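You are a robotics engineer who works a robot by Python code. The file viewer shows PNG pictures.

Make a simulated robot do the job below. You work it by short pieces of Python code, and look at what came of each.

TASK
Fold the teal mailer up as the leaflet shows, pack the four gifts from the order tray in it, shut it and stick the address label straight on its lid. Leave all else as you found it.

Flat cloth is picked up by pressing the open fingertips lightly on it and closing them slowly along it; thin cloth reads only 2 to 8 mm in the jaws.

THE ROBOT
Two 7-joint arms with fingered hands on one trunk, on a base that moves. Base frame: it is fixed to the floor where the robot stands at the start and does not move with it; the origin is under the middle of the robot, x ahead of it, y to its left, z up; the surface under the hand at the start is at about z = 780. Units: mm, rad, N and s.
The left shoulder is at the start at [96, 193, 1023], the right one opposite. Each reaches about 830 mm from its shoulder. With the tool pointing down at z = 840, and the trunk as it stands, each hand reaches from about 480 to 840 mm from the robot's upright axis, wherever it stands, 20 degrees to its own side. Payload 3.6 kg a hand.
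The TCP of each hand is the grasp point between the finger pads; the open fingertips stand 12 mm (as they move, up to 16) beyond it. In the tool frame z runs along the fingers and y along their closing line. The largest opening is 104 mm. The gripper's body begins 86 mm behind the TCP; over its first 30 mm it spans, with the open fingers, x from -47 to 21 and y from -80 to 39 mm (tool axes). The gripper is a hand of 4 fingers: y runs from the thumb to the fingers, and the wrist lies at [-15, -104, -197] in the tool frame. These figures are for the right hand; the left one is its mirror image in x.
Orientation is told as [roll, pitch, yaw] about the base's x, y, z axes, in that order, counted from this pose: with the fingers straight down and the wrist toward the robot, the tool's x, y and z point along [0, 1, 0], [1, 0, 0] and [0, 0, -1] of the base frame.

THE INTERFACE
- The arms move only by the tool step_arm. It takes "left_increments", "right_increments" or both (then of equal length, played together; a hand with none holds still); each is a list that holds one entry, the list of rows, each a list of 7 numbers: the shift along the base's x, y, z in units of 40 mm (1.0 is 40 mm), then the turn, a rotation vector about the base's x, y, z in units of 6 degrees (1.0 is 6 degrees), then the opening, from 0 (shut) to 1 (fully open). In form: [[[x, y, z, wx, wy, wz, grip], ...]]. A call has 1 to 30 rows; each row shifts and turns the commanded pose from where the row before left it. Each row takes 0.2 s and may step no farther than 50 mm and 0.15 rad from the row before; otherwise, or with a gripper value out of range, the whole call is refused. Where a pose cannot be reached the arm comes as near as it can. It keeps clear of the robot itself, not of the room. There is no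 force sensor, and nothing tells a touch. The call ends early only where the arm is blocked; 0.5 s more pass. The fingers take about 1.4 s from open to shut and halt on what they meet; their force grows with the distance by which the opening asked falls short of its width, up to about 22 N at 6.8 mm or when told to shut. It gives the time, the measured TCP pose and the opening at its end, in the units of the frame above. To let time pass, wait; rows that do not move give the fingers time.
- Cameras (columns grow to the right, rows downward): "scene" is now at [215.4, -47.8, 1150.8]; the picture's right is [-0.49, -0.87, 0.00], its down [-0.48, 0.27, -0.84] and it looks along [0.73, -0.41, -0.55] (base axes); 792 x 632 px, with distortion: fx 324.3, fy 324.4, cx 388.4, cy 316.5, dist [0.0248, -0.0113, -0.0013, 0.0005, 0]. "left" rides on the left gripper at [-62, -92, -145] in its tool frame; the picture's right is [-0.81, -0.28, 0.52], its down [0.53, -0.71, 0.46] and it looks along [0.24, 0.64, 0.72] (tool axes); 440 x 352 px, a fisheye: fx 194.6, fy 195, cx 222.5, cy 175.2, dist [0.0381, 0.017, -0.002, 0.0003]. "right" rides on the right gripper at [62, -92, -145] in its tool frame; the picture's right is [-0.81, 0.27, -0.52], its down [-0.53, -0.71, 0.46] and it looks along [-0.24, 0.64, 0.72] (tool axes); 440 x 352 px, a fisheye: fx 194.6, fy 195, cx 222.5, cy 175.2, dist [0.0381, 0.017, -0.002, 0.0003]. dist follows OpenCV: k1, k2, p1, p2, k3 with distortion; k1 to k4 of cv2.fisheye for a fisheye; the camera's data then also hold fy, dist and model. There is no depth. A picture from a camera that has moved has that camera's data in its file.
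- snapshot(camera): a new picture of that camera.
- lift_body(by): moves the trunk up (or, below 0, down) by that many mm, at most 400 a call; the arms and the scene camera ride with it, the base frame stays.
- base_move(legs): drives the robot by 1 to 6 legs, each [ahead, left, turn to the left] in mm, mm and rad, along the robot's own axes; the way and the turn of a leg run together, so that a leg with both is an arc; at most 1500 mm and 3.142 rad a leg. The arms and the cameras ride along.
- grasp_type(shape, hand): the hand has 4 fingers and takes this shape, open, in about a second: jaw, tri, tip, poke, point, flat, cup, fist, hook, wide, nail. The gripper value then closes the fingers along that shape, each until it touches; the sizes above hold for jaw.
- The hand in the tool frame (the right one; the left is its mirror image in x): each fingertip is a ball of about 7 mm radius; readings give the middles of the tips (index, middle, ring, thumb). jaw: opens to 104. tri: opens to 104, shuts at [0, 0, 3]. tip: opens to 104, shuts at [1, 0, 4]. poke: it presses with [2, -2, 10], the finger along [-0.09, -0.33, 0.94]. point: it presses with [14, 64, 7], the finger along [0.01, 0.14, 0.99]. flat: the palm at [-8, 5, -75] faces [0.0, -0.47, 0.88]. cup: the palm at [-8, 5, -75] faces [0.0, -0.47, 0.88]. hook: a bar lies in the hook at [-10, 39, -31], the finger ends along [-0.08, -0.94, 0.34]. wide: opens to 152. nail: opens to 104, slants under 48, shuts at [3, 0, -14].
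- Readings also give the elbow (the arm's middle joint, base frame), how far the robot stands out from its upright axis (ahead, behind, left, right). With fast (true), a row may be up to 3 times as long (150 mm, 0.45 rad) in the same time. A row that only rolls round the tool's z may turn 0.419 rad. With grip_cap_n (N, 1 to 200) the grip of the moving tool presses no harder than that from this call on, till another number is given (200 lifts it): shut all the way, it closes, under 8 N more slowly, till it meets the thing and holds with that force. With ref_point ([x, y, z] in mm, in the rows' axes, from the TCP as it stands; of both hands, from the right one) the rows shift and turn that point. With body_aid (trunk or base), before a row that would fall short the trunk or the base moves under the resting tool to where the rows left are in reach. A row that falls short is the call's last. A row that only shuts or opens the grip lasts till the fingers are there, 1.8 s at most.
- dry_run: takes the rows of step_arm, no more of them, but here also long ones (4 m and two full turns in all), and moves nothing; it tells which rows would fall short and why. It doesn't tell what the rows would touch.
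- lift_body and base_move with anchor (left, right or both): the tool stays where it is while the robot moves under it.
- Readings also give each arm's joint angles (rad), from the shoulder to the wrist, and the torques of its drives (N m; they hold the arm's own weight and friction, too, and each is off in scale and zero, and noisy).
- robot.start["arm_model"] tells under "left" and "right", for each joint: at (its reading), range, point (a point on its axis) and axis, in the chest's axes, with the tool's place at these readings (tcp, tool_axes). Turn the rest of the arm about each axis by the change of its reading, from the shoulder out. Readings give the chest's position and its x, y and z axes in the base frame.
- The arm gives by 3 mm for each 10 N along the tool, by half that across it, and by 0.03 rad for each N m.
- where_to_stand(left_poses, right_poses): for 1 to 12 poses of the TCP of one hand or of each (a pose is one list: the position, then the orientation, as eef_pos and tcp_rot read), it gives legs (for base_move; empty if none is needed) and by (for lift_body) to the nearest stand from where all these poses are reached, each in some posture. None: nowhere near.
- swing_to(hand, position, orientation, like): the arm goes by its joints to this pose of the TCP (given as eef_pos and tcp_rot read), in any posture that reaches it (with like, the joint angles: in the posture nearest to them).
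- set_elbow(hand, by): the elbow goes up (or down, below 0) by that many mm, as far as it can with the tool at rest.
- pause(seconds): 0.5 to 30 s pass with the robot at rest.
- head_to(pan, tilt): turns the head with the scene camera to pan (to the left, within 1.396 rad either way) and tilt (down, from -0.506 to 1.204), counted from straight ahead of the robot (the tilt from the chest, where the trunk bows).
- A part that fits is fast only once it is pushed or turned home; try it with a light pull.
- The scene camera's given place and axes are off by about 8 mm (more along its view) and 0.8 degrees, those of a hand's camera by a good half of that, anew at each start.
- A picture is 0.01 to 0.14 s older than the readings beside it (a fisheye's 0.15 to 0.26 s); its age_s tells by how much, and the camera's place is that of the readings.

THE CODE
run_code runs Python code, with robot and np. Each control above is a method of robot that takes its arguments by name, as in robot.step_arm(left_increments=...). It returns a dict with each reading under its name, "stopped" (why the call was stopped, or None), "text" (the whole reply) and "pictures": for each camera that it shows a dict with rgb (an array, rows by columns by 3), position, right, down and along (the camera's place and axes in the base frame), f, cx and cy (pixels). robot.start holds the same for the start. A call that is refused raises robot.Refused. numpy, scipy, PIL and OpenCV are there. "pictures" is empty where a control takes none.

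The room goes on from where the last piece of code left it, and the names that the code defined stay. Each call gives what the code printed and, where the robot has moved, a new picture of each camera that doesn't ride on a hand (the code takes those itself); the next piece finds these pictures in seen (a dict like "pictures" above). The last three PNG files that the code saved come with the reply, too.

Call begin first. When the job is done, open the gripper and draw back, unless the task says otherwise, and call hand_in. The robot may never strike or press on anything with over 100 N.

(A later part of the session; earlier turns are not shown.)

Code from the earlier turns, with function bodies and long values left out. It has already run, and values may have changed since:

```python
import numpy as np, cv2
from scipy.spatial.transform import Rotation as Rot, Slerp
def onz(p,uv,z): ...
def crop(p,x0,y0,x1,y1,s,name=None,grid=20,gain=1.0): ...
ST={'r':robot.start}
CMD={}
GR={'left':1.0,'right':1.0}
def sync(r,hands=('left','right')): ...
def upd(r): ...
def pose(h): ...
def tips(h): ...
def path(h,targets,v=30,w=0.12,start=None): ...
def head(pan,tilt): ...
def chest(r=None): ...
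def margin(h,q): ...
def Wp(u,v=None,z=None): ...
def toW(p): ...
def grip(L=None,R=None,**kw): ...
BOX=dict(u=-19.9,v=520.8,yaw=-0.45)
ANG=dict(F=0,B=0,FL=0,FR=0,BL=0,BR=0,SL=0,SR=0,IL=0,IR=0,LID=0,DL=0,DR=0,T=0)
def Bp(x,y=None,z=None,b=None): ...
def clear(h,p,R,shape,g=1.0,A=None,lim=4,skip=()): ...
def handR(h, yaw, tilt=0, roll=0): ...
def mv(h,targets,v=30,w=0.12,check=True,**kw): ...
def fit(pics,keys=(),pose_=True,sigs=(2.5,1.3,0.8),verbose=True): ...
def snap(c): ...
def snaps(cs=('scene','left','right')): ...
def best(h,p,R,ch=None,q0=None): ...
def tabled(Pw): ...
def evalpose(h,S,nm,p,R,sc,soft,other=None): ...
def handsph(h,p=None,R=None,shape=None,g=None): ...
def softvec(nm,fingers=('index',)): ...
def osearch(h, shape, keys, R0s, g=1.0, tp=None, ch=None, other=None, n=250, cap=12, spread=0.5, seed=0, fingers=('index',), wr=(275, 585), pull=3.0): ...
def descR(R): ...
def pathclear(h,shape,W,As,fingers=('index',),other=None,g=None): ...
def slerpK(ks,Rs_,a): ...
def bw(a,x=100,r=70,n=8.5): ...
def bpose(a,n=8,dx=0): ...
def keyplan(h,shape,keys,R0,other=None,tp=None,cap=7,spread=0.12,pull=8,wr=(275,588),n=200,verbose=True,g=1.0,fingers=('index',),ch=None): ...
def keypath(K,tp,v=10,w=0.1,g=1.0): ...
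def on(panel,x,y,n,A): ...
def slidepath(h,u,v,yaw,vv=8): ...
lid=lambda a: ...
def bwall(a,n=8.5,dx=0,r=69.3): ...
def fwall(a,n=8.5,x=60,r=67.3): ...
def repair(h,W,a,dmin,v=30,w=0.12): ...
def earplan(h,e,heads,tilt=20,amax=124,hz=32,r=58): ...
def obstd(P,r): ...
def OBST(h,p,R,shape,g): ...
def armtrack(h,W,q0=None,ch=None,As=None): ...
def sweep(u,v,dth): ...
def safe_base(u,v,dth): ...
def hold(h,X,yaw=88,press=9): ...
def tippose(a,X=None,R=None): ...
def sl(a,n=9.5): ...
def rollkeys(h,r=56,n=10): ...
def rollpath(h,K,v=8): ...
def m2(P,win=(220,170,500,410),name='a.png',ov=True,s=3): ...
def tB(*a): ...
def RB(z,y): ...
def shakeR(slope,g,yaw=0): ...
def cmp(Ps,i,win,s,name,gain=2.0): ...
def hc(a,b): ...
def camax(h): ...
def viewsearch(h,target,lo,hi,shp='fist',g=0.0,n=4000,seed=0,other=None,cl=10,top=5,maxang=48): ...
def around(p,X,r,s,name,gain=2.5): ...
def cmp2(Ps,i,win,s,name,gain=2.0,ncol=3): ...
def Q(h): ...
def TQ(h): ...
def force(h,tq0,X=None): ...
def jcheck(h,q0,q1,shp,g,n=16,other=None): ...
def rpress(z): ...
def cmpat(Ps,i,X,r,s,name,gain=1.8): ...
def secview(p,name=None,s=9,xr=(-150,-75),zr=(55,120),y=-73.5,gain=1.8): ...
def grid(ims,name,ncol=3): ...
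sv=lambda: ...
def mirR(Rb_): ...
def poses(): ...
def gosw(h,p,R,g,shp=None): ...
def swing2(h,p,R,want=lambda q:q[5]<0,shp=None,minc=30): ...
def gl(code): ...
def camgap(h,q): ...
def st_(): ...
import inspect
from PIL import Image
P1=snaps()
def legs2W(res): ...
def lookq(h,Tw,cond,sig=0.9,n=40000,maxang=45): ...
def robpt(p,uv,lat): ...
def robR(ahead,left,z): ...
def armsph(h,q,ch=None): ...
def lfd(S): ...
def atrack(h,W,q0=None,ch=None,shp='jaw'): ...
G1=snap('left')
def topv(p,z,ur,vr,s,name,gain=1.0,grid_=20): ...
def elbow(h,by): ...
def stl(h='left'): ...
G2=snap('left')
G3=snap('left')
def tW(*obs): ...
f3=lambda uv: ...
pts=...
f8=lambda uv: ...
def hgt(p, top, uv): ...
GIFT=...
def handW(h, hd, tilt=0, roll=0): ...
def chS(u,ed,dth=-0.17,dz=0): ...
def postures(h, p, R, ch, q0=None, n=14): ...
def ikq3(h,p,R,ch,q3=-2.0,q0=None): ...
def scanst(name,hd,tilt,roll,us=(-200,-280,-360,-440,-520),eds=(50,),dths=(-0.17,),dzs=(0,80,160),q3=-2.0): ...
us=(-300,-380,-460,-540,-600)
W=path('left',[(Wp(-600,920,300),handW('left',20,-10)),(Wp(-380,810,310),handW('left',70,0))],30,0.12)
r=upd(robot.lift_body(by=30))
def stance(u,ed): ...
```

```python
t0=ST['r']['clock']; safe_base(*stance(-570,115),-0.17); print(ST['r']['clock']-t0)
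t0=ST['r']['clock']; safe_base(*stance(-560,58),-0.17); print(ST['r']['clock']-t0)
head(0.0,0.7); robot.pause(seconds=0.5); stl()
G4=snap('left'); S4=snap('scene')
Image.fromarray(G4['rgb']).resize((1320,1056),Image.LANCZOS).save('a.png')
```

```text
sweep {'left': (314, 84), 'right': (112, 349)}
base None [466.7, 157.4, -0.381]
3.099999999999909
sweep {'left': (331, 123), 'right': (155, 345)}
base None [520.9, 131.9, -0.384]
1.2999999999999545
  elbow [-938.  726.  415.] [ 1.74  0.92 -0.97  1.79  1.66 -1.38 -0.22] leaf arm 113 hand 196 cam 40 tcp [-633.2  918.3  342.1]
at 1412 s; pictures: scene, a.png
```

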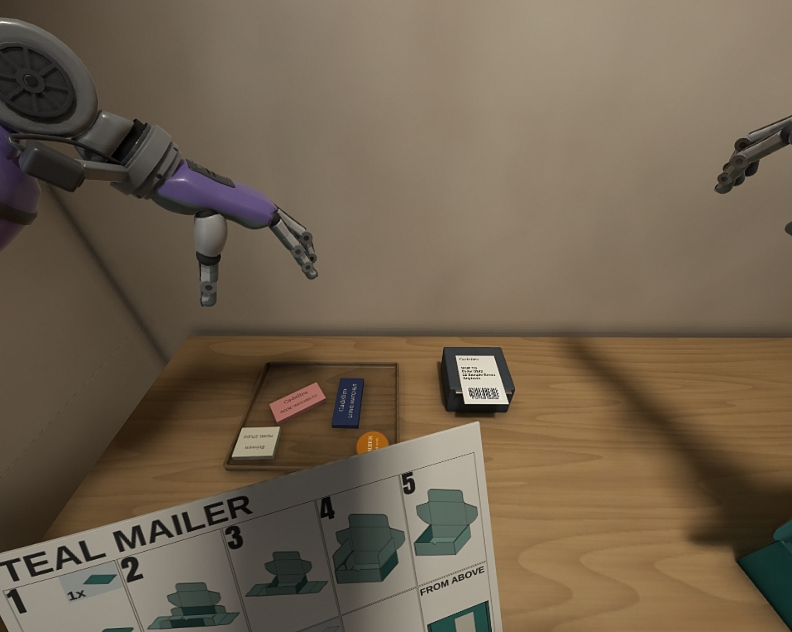

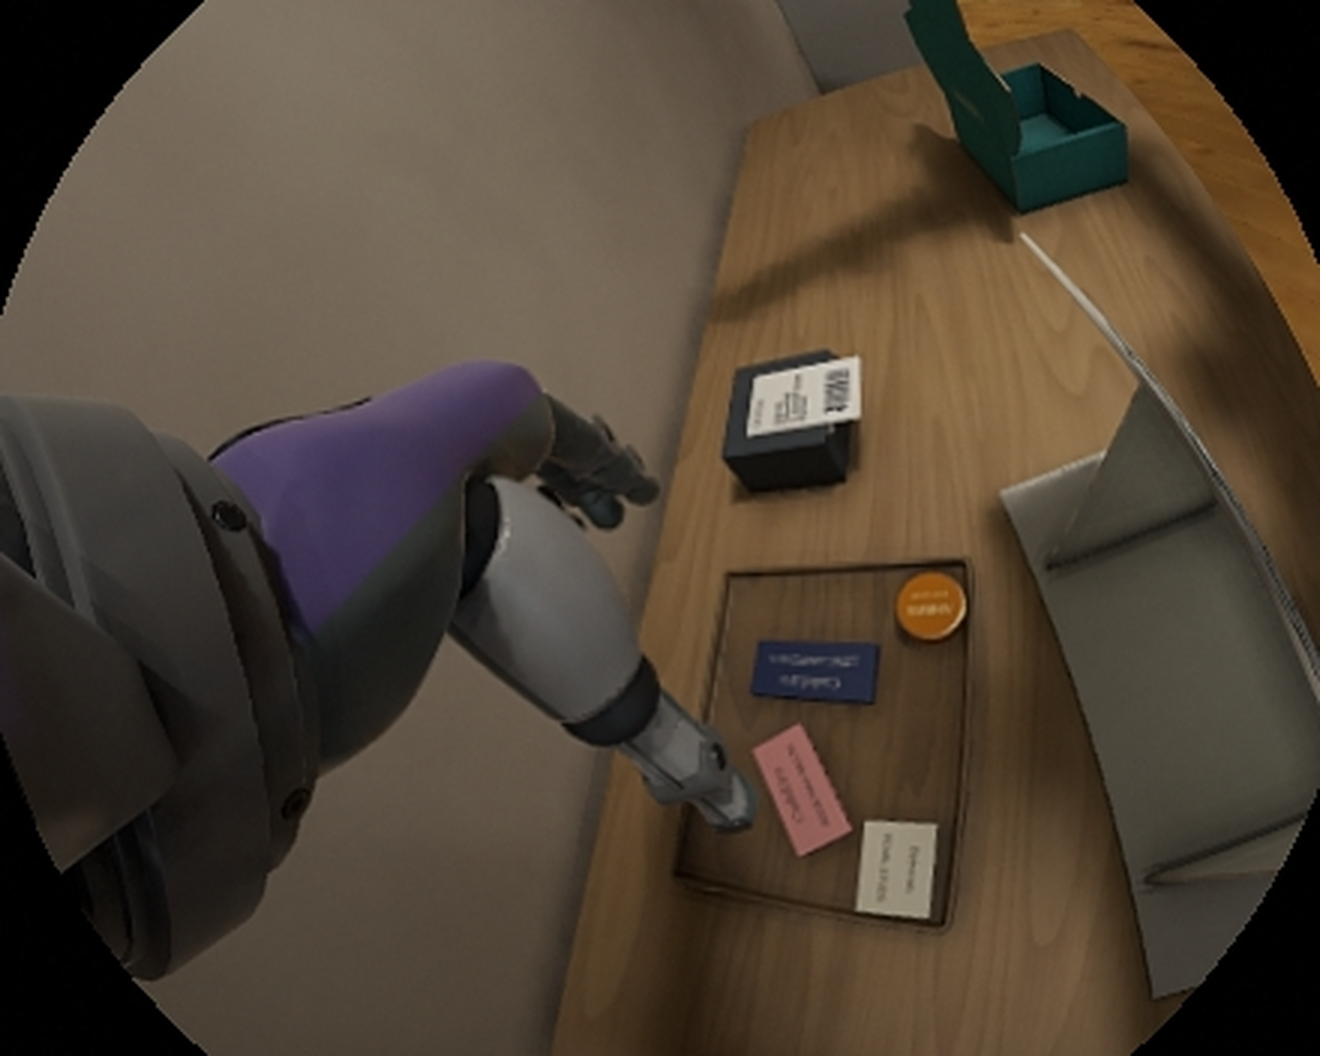

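```python
print(ANG)
def cmin(h,p,R,shp,g):
    c=clear(h,p,R,shp,g,lim=30); c={k:v for k,v in c.items() if k not in('table','BASE','base')}
    if not c: return 30,''
    k=min(c,key=lambda k:c[k][1]); return round(c[k][1]),k
print(clear('left',Bp((0,0,20)),handR('left',90,0),'jaw',0.55,lim=30))
for yaw,g in [(90,0.55),(90,0.76),(0,0.55),(0,0.64)]:
    print('yaw',yaw,'g',g)
    for y in (45,30,15,0,-15,-30,-45):
        print('%4d'%y,' '.join('%4d%-3s'%cmin('left',Bp((x,y,17)),handR('left',yaw,0),'jaw',g) for x in (-75,-60,-45,-30,0,30,45,60,75)))
```

```text
{'F': 87.80000000000001, 'B': 89.5, 'FL': 91.5, 'FR': 88.65000000000002, 'BL': 91.85000000000001, 'BR': 90.15000000000002, 'SL': 89.44999999999999, 'SR': 90.05, 'IL': 179.0, 'IR': 179.0, 'LID': -3.0000000000000004, 'DL': 0.6000000000000009, 'DR': 0.0, 'T': -1.450000000000001}
{'base': ('middle_tip', 7.0), 'LID': ('wrist', 17.4), 'T': ('wrist', 20.7), 'DL': ('wrist', 17.4), 'table': ('middle_tip', 9.0)}
yaw 90 g 0.55
  45  -27DL   -28DL   -28DL   -28DL   -28LID  -28LID  -28LID  -28LID  -28LID
  30  -13DL   -13DL   -13DL   -13DL   -13LID  -13LID  -13LID  -13LID  -13LID
  15  -12SL    -4IL     2DL     2DL     2LID    2LID    2LID   -9IR    -9SR 
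   0  -12SL    -4IL    11IL    17DL    17LID   17LID    4IR    -9IR    -9SR 
 -15  -12SL    -4IL    11IL    26IL    30      19IR     4IR    -9IR    -9SR 
 -30  -13FL    -4IL    11IL    26IL    29F     19IR     4IR    -9IR   -10FR 
 -45  -13FL    -4IL    11IL    14F     14F     14F      4IR    -9IR   -10FR 
yaw 90 g 0.76
  45  -27DL   -28DL   -28DL   -28DL   -28LID  -28LID  -28LID  -28LID  -28LID
  30  -13SL   -13DL   -13DL   -13DL   -13LID  -13LID  -13LID  -13LID  -13LID
  15  -13SL    -8IL     2DL     2DL     2LID    2LID    1IR    -9IR   -10PR 
   0  -13SL    -8IL     7IL    17DL    17LID   16IR     1IR    -9IR   -10PR 
 -15  -13SL    -8IL     7IL    22IL    30      16IR     1IR    -9IR   -10PR 
 -30  -13FL    -8IL     7IL    22IL    29F     16IR     1IR    -9FR   -10PR 
 -45  -13FL    -8IL     7IL    14F     14F     14F      1IR    -9FR   -10PR 
yaw 0 g 0.55
  45  -10LID  -10LID  -10LID  -10LID  -10LID  -10LID  -10LID  -10LID  -10LID
  30  -10B    -10B    -10B    -10B    -10B    -10B    -10B    -10B    -10B  
  15    0PL     0B      0B      0B      0B      0B      0B      0B      0B  
   0    0PL    12PL    15B     15B     15B     15B     15B     15B     15B  
 -15    0PL     8F      8F      8F      8F      8F      8F      8F      8F  
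 -30   -7F     -7F     -7F     -7F     -7F     -7F     -7F     -7F     -7F  
 -45   -8F     -8F     -8F     -8F     -8F     -8F     -8F     -8F     -8F  
yaw 0 g 0.64
  45  -10LID  -10LID  -10LID  -10LID  -10LID  -10LID  -10LID  -10LID  -10LID
  30   -8B     -8B     -8B     -8B     -8B     -8B     -8B     -8B     -8B  
  15   -2B     -2B     -2B     -2B     -2B     -2B     -2B     -2B     -2B  
   0    0PL    12PL    13B     13B     13B     13B     13B     13B     13B  
 -15    0PL     7F      7F      7F      7F      7F      7F      7F      7F  
 -30   -8F     -8F     -8F     -8F     -8F     -8F     -8F     -8F     -8F  
 -45   -8F     -8F     -8F     -8F     -8F     -8F     -8F     -8F     -8F
at 1412 s; pictures: none, as the robot has not moved
```

```python
def pred(p,R,dq3=0.25):
    q=Q('left'); o=[]
    for d in (0,dq3):
        qq=ikq3('left',p,R,None,q[2]+d,q)
        o.append(None if qq is None else (round(lfd(armsph('left',qq))),round(margin('left',qq),2),camgap('left',qq)))
    return o,round(lfd(handsph('left',p,R,ST['r']['left_shape'],GR['left'])))
def gomv(p,R,g=None,v=25,w=0.12,seg=70,minc=25,**kw):
    p0,R0_=CMD['left']; n=int(max(1,np.ceil(np.linalg.norm(p-p0)/seg),np.ceil(np.linalg.norm(Rot.from_matrix(R@R0_.T).as_rotvec())/0.6)))
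    rv=Rot.from_matrix(R@R0_.T).as_rotvec()
    for k in range(1,n+1):
        pk=p0+(p-p0)*k/n; Rk=Rot.from_rotvec(rv*k/n).as_matrix()@R0_
        o,hd=pred(pk,Rk)
        if o[1] is None or o[1][0]<minc:
            elbow('left',150); o,hd=pred(pk,Rk,0.12)
        if o[1] is None or o[1][0]<minc or hd<minc or o[0][2]<5: raise RuntimeError(f'tight {o} {hd}')
        r=mv('left',[(pk,Rk,GR['left'] if g is None else g)],v=v,w=w,quiet=True,**kw)
        if r['stopped']: print(r['stopped']); break
    stl()
elbow('left',150)
Rg=handW('left',102,0,0); g=GIFT['blue']
print(pred(Wp(*g['c'],16),Rg))
gomv(Wp(*g['c'],70),Rg,0.72)
robot.pause(seconds=0.5); G5=snap('left'); S5=snap('scene')
Image.fromarray(G5['rgb']).resize((1320,1056),Image.LANCZOS).save('a.png')
```

```text
elbow None [-945.  692.  560.] [ 2.63  0.92 -2.17  1.79  2.19 -0.85 -0.43] leaf 200 cam 53
([(67, 0.13, 42), (53, 0.42, 38)], 178)
  elbow [-808.  782.  381.] [ 1.78  0.47 -1.87  1.01  2.35 -0.94 -1.43] leaf arm 78 hand 192 cam 36 tcp [-555.3  964.5   71.6]
at 1420 s; pictures: scene, a.png
```

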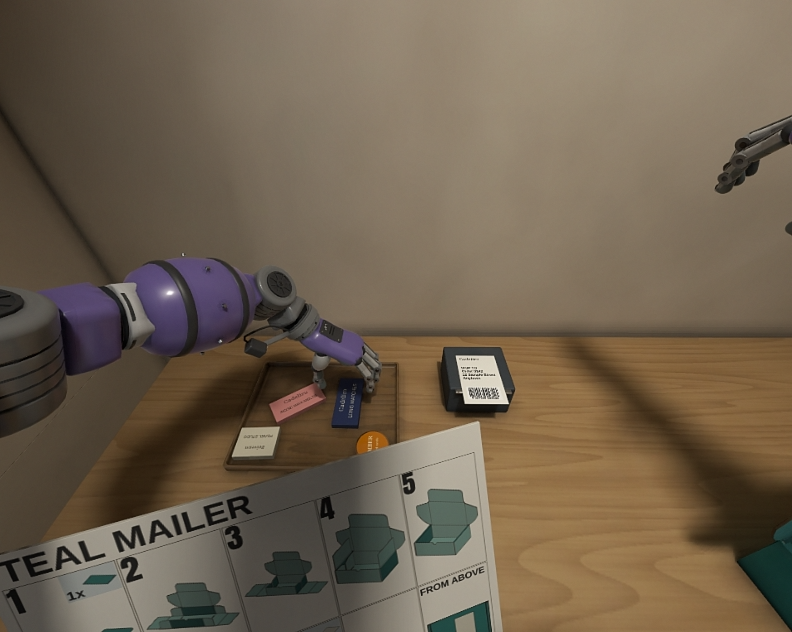

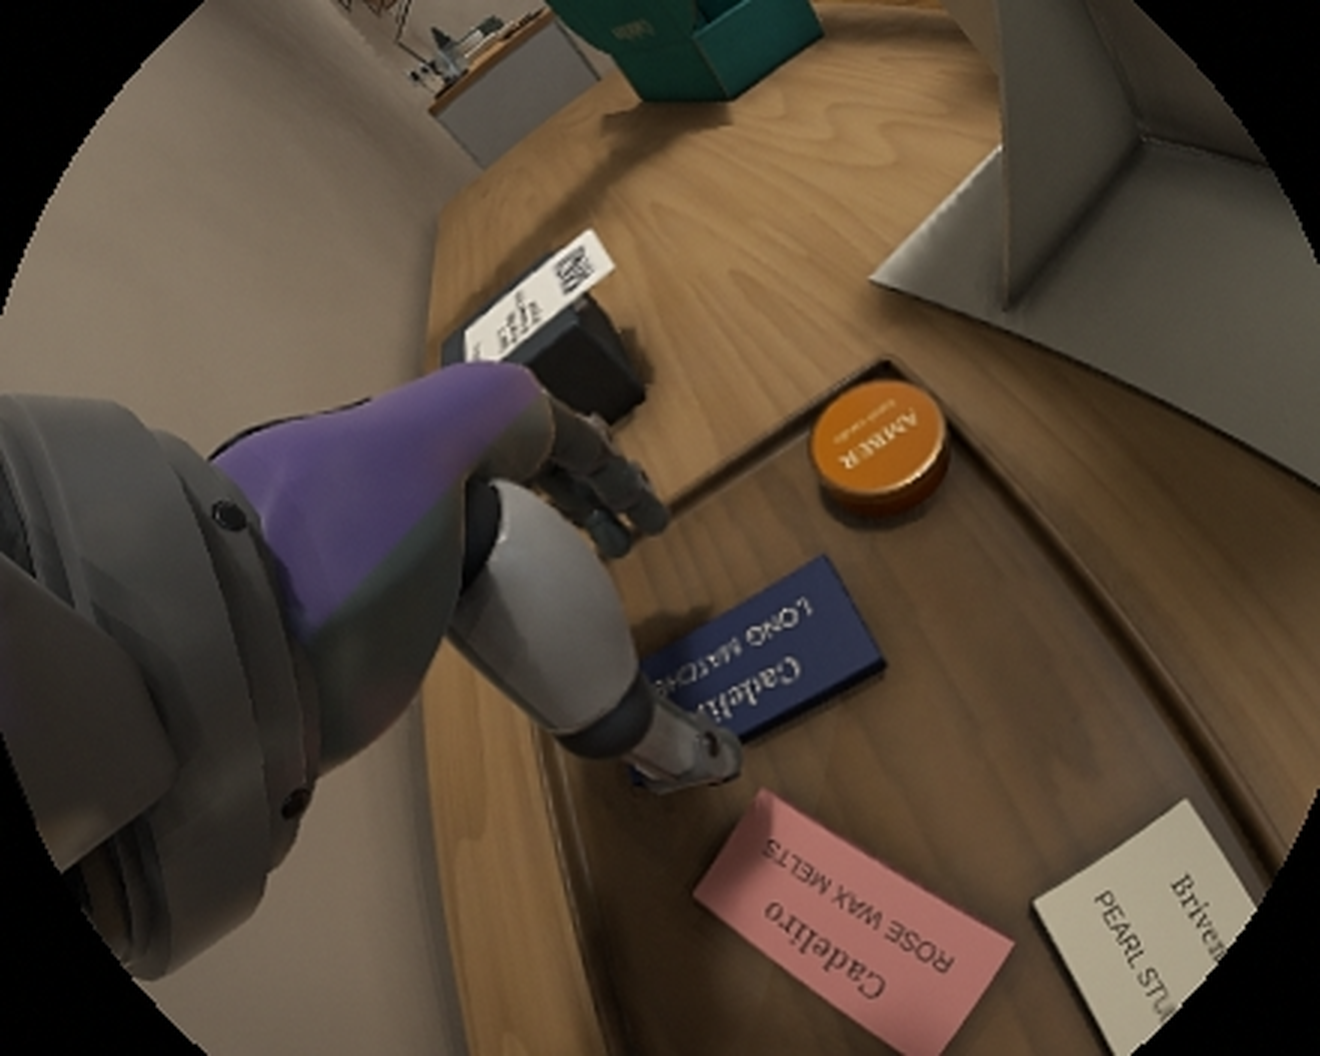

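```python
o45={'blue FR':[(879,643),(824,555)],'blue FL':[(872,699),(886,660)],'pink FR':[(801,724),(763,789)],'pink FL':[(852,829),(1015,943)],'pink BR':[(752,749),(693,892)],'soap BR':[(864,820),(1033,903)],'soap FR':[(938,822),(1186,799)],'tin':[(931,605),(878,438)],'tray FR':[(971,558),(889,356)],'label FL':[(860,416),(614,268)],'label FR':[(859,356),(591,229)]}
for k,v in o45.items():
    a=[(G4,f3(v[0])),(G5,f3(v[1]))]
    print(k,tW(*a), tW(*a,*[(G,f3(uv)) for G,uv in zip((G1,G2,G3),pts[k]) if uv is not None]))
crop(S5,215,340,415,480,7,'a.png',gain=1.4)
topv(G5,19,(-780,-460),(800,1060),4,'b.png',1.3)
```

```text
blue FR (array([-540.8,  910.1,   12.3]), [0.6, 0.6]) (array([-542.5,  909.8,   16.5]), [0.7, 1.1, 2.6, 1.2, 1.8])
blue FL (array([-589.6,  920.2,   12.8]), [2.7, 2.7]) (array([-588.9,  919.5,   12.9]), [2.5, 3.2, 1.3, 1.8, 1.4])
pink FR (array([-598.9,  985.1,    7.5]), [0.7, 0.7]) (array([-599.5,  983.3,   12.9]), [0.8, 1.5, 1.6, 1.7, 1.4])
pink FL (array([-690.8,  941.4,   29.8]), [0.7, 0.7]) (array([-690.2,  942.8,   21.6]), [0.1, 2.3, 2.1, 0.8, 1.7])
pink BR (array([-611.2, 1043.1,  -18.5]), [0.1, 0.1]) (array([-617.6, 1025.6,   16.4]), [2.2, 1.5, 1.1, 1.3, 2.5])
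soap BR (array([-684.7,  930.9,   32.3]), [0.4, 0.4]) (array([-683.9,  931.6,   21.3]), [1.6, 2.3, 3.1, 1.1, 1.7])
soap FR (array([-692.4,  878. ,   20.8]), [1.6, 1.6]) (array([-691.5,  877.9,   19.8]), [0.8, 2.6, 2.2, 0.5, 1.3])
tin (array([-521. ,  860.5,   20.7]), [1.3, 1.3]) (array([-520.3,  860.3,   21.2]), [1.0, 2.0, 1.7, 1.3, 2.2])
tray FR (array([-483.1,  819.9,   10.6]), [0.9, 0.9]) (array([-483.5,  820.7,   13.6]), [0.3, 2.4, 3.7, 1.9, 3.5])
label FL (array([-350.7,  883.3,   73.9]), [0.6, 0.6]) (array([-350.5,  883. ,   74.3]), [0.9, 0.8, 0.8, 0.9, 1.4])
label FR (array([-277.9,  870. ,   74.5]), [1.5, 1.5]) (array([-277. ,  869.6,   74.4]), [1.8, 1.4, 0.4, 1.4])
at 1420 s; pictures: a.png, b.png
```

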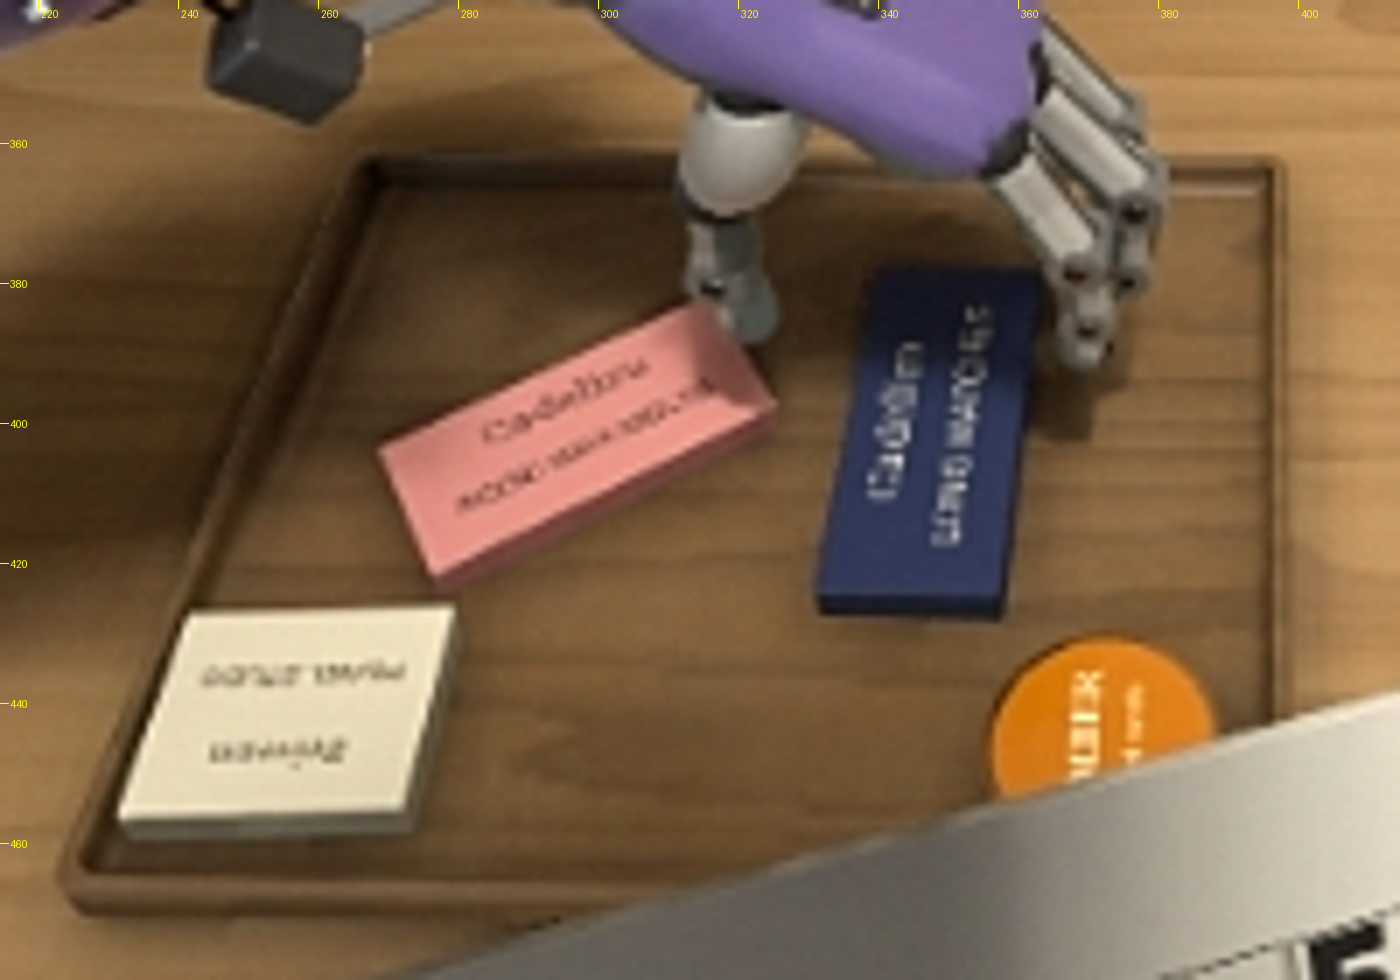

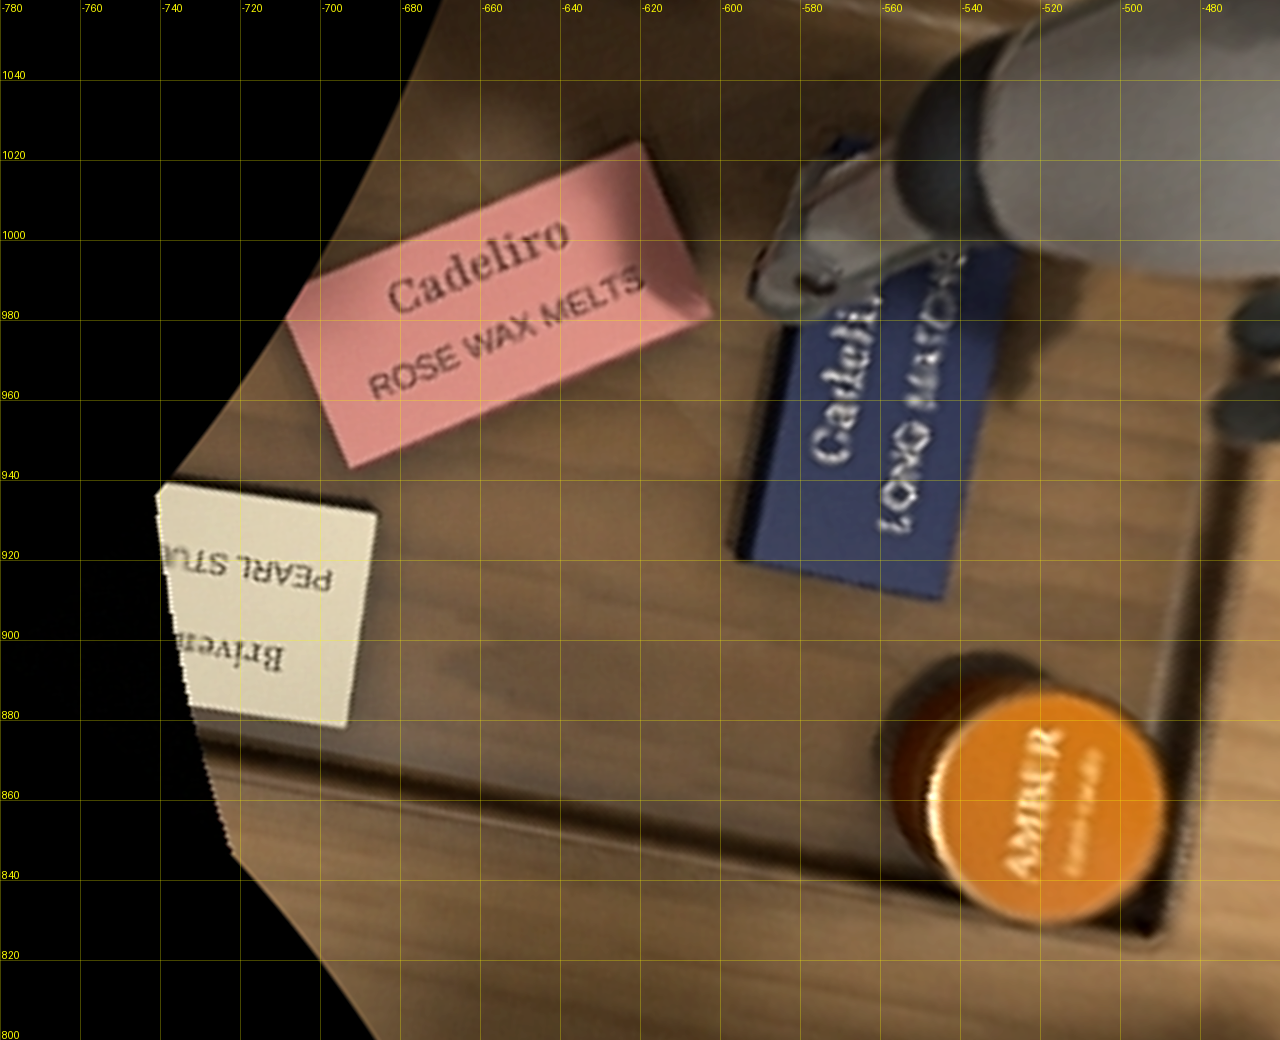

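```python
cB=(-557,959)
gomv(Wp(*cB,45),Rg,0.62)
gomv(Wp(*cB,30),Rg,0.62,v=8)
def descend(h,c,R,zs,fr=Wp,lim=4):
    tq0=TQ(h); t0=np.array(ST['r'][h+'_fingertips'])
    for z in zs:
        mv(h,[(fr(*c,z),R,GR[h])],v=8,check=False,quiet=True); f=force(h,tq0); t=np.array(ST['r'][h+'_fingertips'])
        print(z,toW(pose(h)[0]).round(1),np.round(f,1),np.round(np.linalg.norm(t-t0,axis=1),1))
        if f[2]>lim or abs(f[2])>2*lim: break
descend('left',cB,Rg,[26,23,20,18,16,14,12])
robot.pause(seconds=0.5); G6=snap('left')
Image.fromarray(G6['rgb']).resize((1320,1056),Image.LANCZOS).save('a.png')
```

```text
  elbow [-803.  778.  368.] [ 1.73  0.47 -1.86  1.    2.33 -0.91 -1.46] leaf arm 66 hand 187 cam 38 tcp [-557.7  958.4   47.6]
  elbow [-801.  776.  356.] [ 1.69  0.45 -1.85  0.95  2.33 -0.91 -1.49] leaf arm 57 hand 185 cam 39 tcp [-557.5  958.    32.7]
26 [-558.7  957.8   28.5] [0.2 0.7 0.2] [0. 0. 0. 0.]
23 [-557.7  956.9   25.3] [ 0.6  0.8 -0.9] [0. 0. 0. 0.]
20 [-558.   956.9   21.9] [ 0.4  0.9 -0.6] [0. 0. 0. 0.]
18 [-557.2  956.6   20.1] [-0.4  0.3  0.4] [0. 0. 0. 0.]
16 [-556.9  958.2   19.2] [-0.1  0.6 -0.9] [0. 0. 0. 0.]
14 [-557.1  958.    17.2] [ 0.6  1.5 -4.5] [0.  0.  0.  1.7]
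12 [-557.   957.8   17.2] [ 0.1  0.6 -6.9] [0.  0.  0.  1.7]
at 1426 s; pictures: scene, a.png
```

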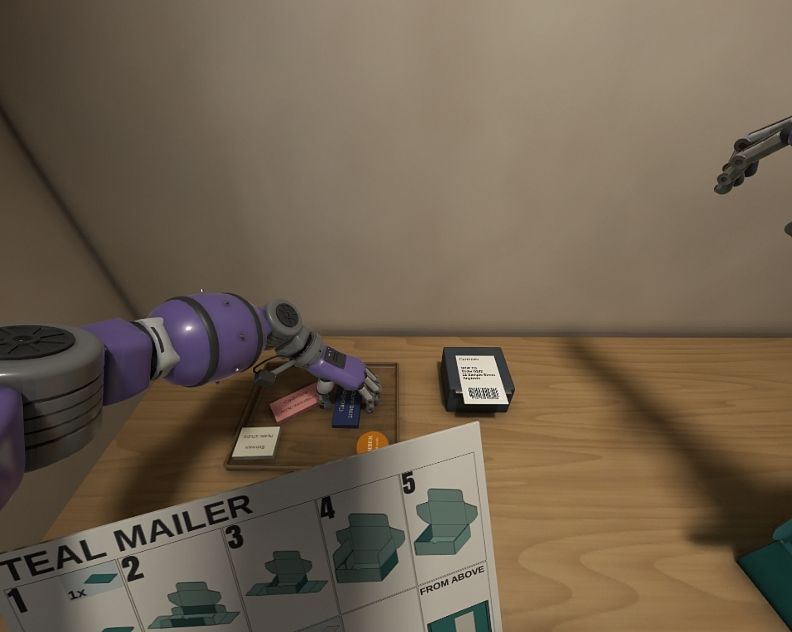

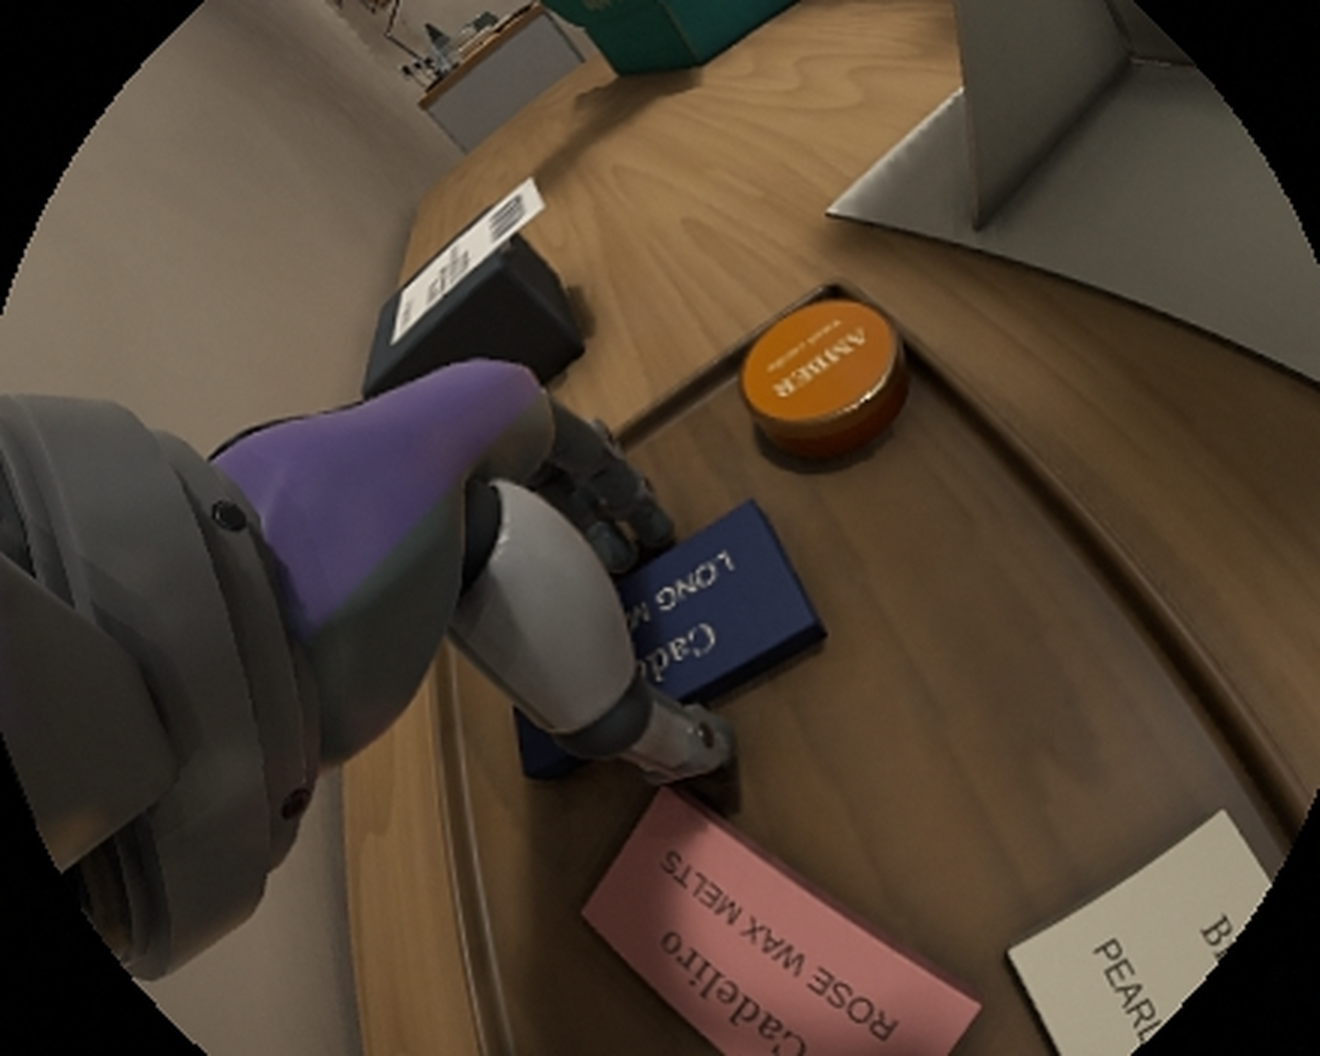

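```python
print(ST['r']['left_fingertips'],[toW(t).round(1) for t in tips('left')])
mv('left',[(Wp(*cB,16),Rg,GR['left'])],v=8,check=False)
grip(L=0.0,grip_cap_n=10); print(ST['r']['left_width'],[toW(t).round(1) for t in tips('left')])
gomv(Wp(*cB,60),Rg,0.0,v=8); print(ST['r']['left_width'])
robot.pause(seconds=0.5); G7=snap('left')
Image.fromarray(G7['rgb']).resize((1320,1056),Image.LANCZOS).save('a.png')
```

```text
[[-6.2, 38.8, 4.1], [10.6, 40.1, 3.6], [26.8, 40.4, -0.1], [-0.5, -41.5, 2.6]] [array([-520.3,  943.7,   13.2]), array([-515.5,  959.9,   13.8]), array([-511.9,  975.7,   17.5]), array([-597.7,  965.9,   14.4])]
left p [1070.5   12.5  799.4] err [-2.17 -0.59  3.4 ] rerr [-0.17 -0.11  0.19] w 63.4
left p [1070.4   12.4  799.6] err [-2.27 -0.69  3.6 ] rerr [-0.17 -0.11  0.19] w 45.2
45.2 [array([-528.5,  945.3,   15.4]), array([-524.6,  961.7,   16.3]), array([-522.3,  976.7,   19.3]), array([-586.9,  962.6,   16.3])]
  elbow [-812.  781.  380.] [ 1.76  0.49 -1.87  1.05  2.32 -0.91 -1.42] leaf arm 73 hand 187 cam 38 tcp [-557.1  957.3   61.8]
42.9
at 1430 s; pictures: scene, a.png
```

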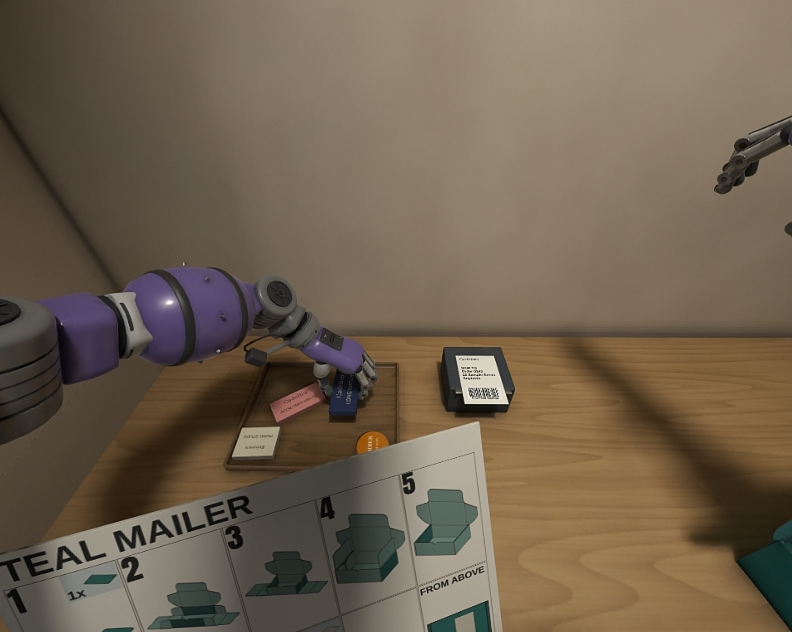

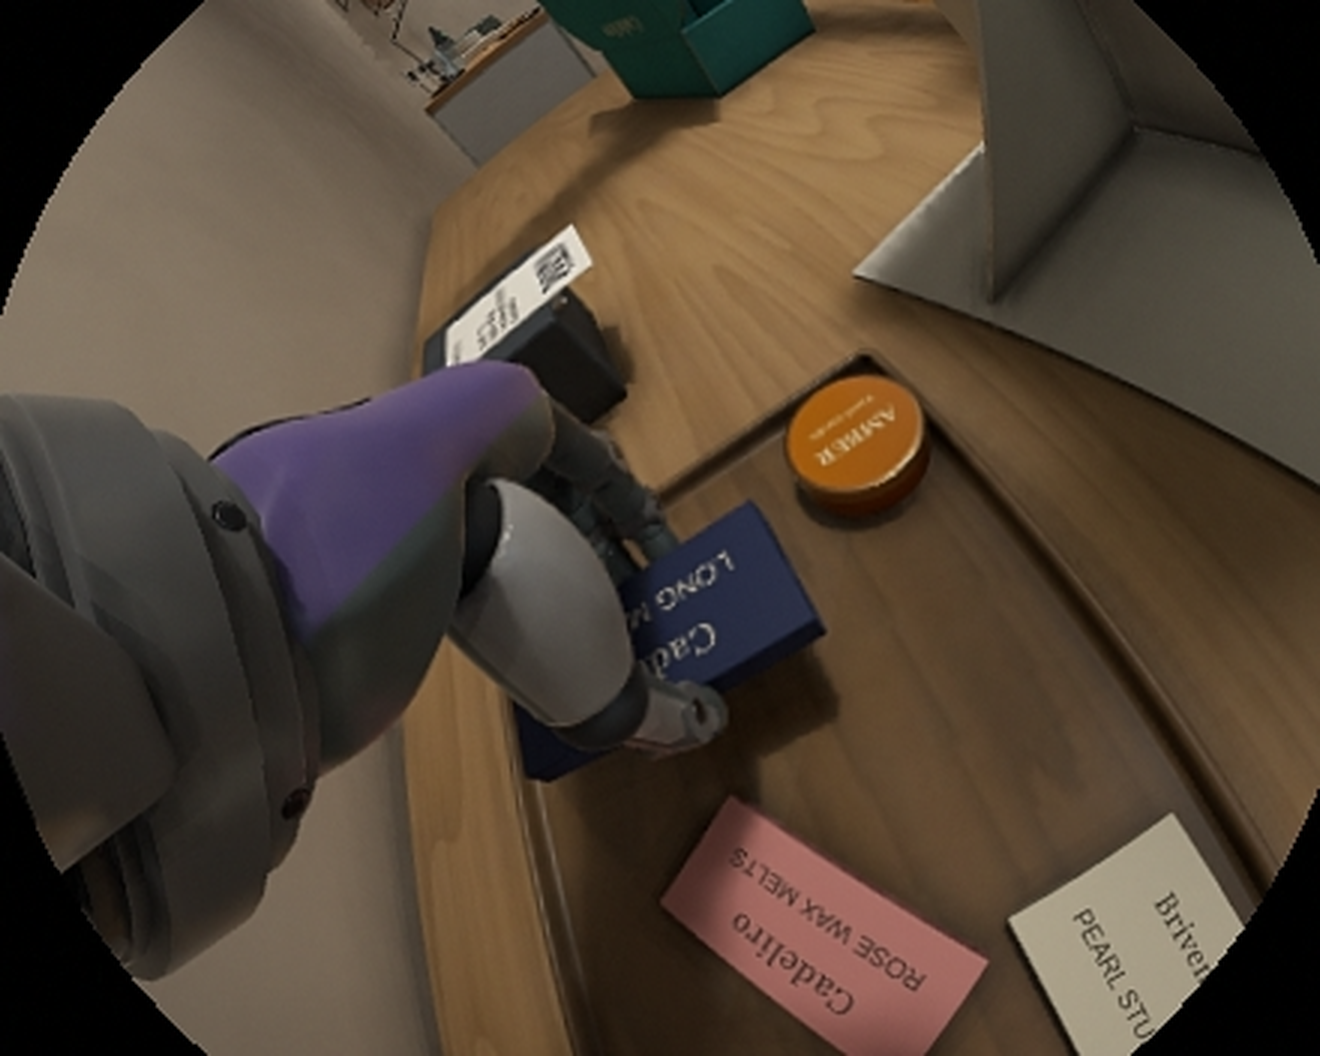

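```python
gomv(Wp(-560,930,330),handW('left',90,0),0.0,v=25); print(ST['r']['left_width'])
for u,ed in [(-100,150),(-50,180),(0,200),(50,200)]:
    ch=chS(u,ed); 
    for X,R in [((55,-5,16),handR('left',90,8)),((-45,-30,16),handR('left',90,0)),((0,-30,200),handR('left',90,0))]:
        b=best('left',Bp(X),R,ch); a=armtrack('left',[(Bp(X),R)],q0=b[0][1],ch=ch); print(u,ed,X,b[1],a['forearm'],a['leaflet'],camgap('left',b[0][1]),b[0][1].round(2))
print(sweep(*stance(-560,200),-0.17))
```

```text
elbow [-878.  748.  540.] [ 2.36  0.7  -1.92  1.52  2.32 -1.01 -0.79] leaf arm 185 hand 203 cam 35 tcp [-561.   929.6  333.1]
42.9
-100 150 (55, -5, 16) 0.65 (8, 0, 'DL') 140 77 [ 1.2   0.24 -1.51  1.68  0.76 -0.73  0.08]
-100 150 (-45, -30, 16) 0.53 (44, 0, 'DL') 116 76 [ 1.18  0.48 -1.53  1.98  0.7  -0.9   0.15]
-100 150 (0, -30, 200) 0.35 (85, 0, 'T') 133 79 [ 1.65  0.33 -1.45  2.16  1.05 -1.16  0.45]
-50 180 (55, -5, 16) 0.79 (18, 0, 'LID') 172 73 [ 1.22  0.39 -1.47  1.7   0.93 -0.69 -0.1 ]
-50 180 (-45, -30, 16) 0.53 (44, 0, 'DL') 162 71 [ 1.2   0.64 -1.49  1.98  0.87 -0.82 -0.03]
-50 180 (0, -30, 200) 0.32 (85, 0, 'T') 164 73 [ 1.63  0.53 -1.4   2.19  1.17 -1.11  0.27]
0 200 (55, -5, 16) 0.79 (18, 0, 'LID') 205 69 [ 1.23  0.53 -1.43  1.72  1.1  -0.66 -0.29]
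0 200 (-45, -30, 16) 0.55 (44, 0, 'DL') 207 67 [ 1.21  0.78 -1.45  1.97  1.04 -0.76 -0.23]
0 200 (0, -30, 200) 0.31 (85, 0, 'T') 203 66 [ 1.61  0.7  -1.35  2.2   1.29 -1.07  0.08]
50 200 (55, -5, 16) 0.74 (18, 0, 'LID') 229 67 [ 1.2   0.66 -1.4   1.78  1.22 -0.64 -0.43]
50 200 (-45, -30, 16) 0.53 (44, 0, 'DL') 234 64 [ 1.18  0.92 -1.42  1.99  1.18 -0.72 -0.4 ]
50 200 (0, -30, 200) 0.27 (85, 0, 'T') 236 61 [ 1.58  0.87 -1.3   2.25  1.38 -1.05 -0.06]
{'left': (319, 79), 'right': (101, 343)}
at 1435 s; pictures: scene
```

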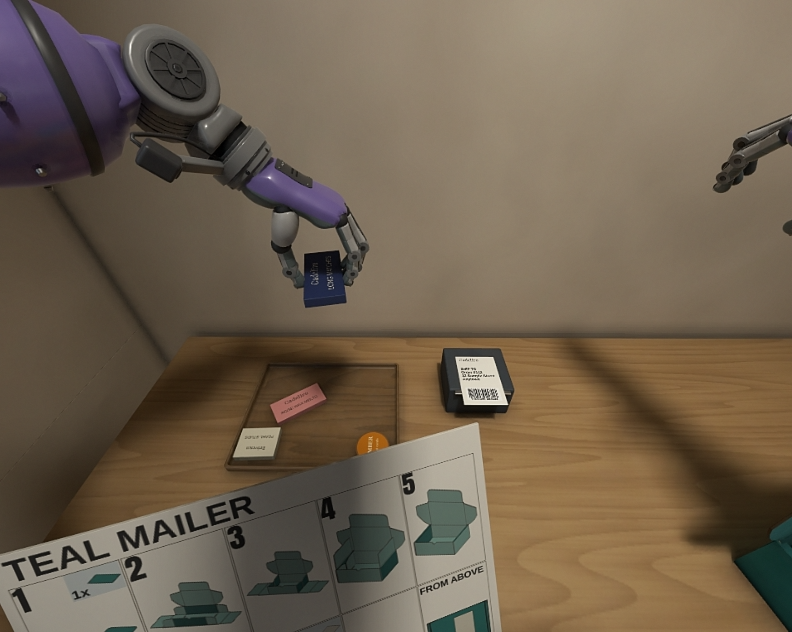

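```python
gomv(Wp(-600,900,380),handW('left',85,0),0.0,v=25)
STB=stance(-50,200)
safe_base(*stance(-540,130),-0.17)
safe_base(*STB,-0.17); head(-0.1,0.95); stl(); print(ST['r']['left_width'])
```

```text
elbow [-925.  711.  558.] [ 2.54  0.86 -1.94  1.69  2.31 -1.06 -0.64] leaf arm 198 hand 201 cam 36 tcp [-600.8  897.   381.4]
sweep {'left': (369, 143), 'right': (137, 343)}
base None [442.4, 135.1, -0.377]
sweep {'left': (91, 109), 'right': (94, 364)}
base None [189.2, -314.0, -0.384]
  elbow [-410.  483.  560.] [ 2.54  0.86 -1.94  1.69  2.31 -1.06 -0.64] leaf arm 292 hand 337 cam 36 tcp [-86.4 669.3 381.8]
43.0
at 1444 s; pictures: scene
```

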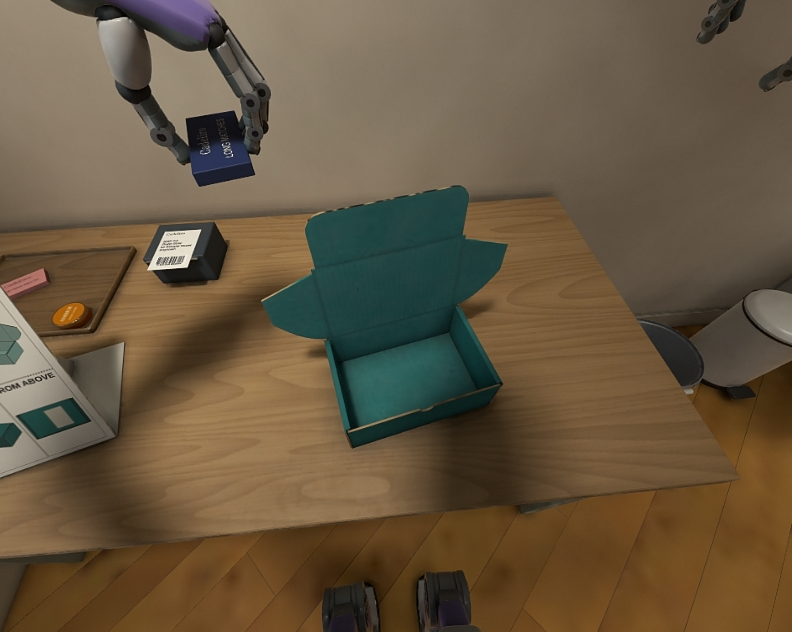

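```python
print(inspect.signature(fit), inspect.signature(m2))
W=path('left',[(Bp((-60,-45,370)),handR('left',90,0)),(Bp((20,-35,220)),handR('left',90,4)),(Bp((35,-25,130)),handR('left',90,6))],28,0.12)
print(armtrack('left',W)); print([cmin('left',w[0],w[1],'jaw',0.45) for w in W])
mv('left',[(Bp((-60,-45,370)),handR('left',90,0),0),(Bp((20,-35,220)),handR('left',90,4),0)],v=28); stl()
robot.pause(seconds=0.5); P=snaps(); print(BOX); m2(P,win=(240,160,540,460),s=4,ov=True)
```

```text
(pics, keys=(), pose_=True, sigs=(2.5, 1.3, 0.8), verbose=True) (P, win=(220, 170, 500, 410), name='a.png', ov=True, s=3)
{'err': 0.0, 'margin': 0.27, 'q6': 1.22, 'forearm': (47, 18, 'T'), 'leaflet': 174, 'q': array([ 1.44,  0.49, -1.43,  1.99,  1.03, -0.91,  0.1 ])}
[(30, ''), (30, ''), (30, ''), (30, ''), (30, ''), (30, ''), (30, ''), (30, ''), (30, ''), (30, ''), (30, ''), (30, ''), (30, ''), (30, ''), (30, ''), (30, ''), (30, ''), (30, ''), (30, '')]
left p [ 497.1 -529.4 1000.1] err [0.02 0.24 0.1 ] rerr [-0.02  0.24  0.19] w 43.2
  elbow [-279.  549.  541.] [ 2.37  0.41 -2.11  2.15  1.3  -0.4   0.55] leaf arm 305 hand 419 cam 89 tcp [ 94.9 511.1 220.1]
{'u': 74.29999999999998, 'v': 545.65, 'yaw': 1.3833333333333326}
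at 1448 s; pictures: scene, a.png, b.png
```

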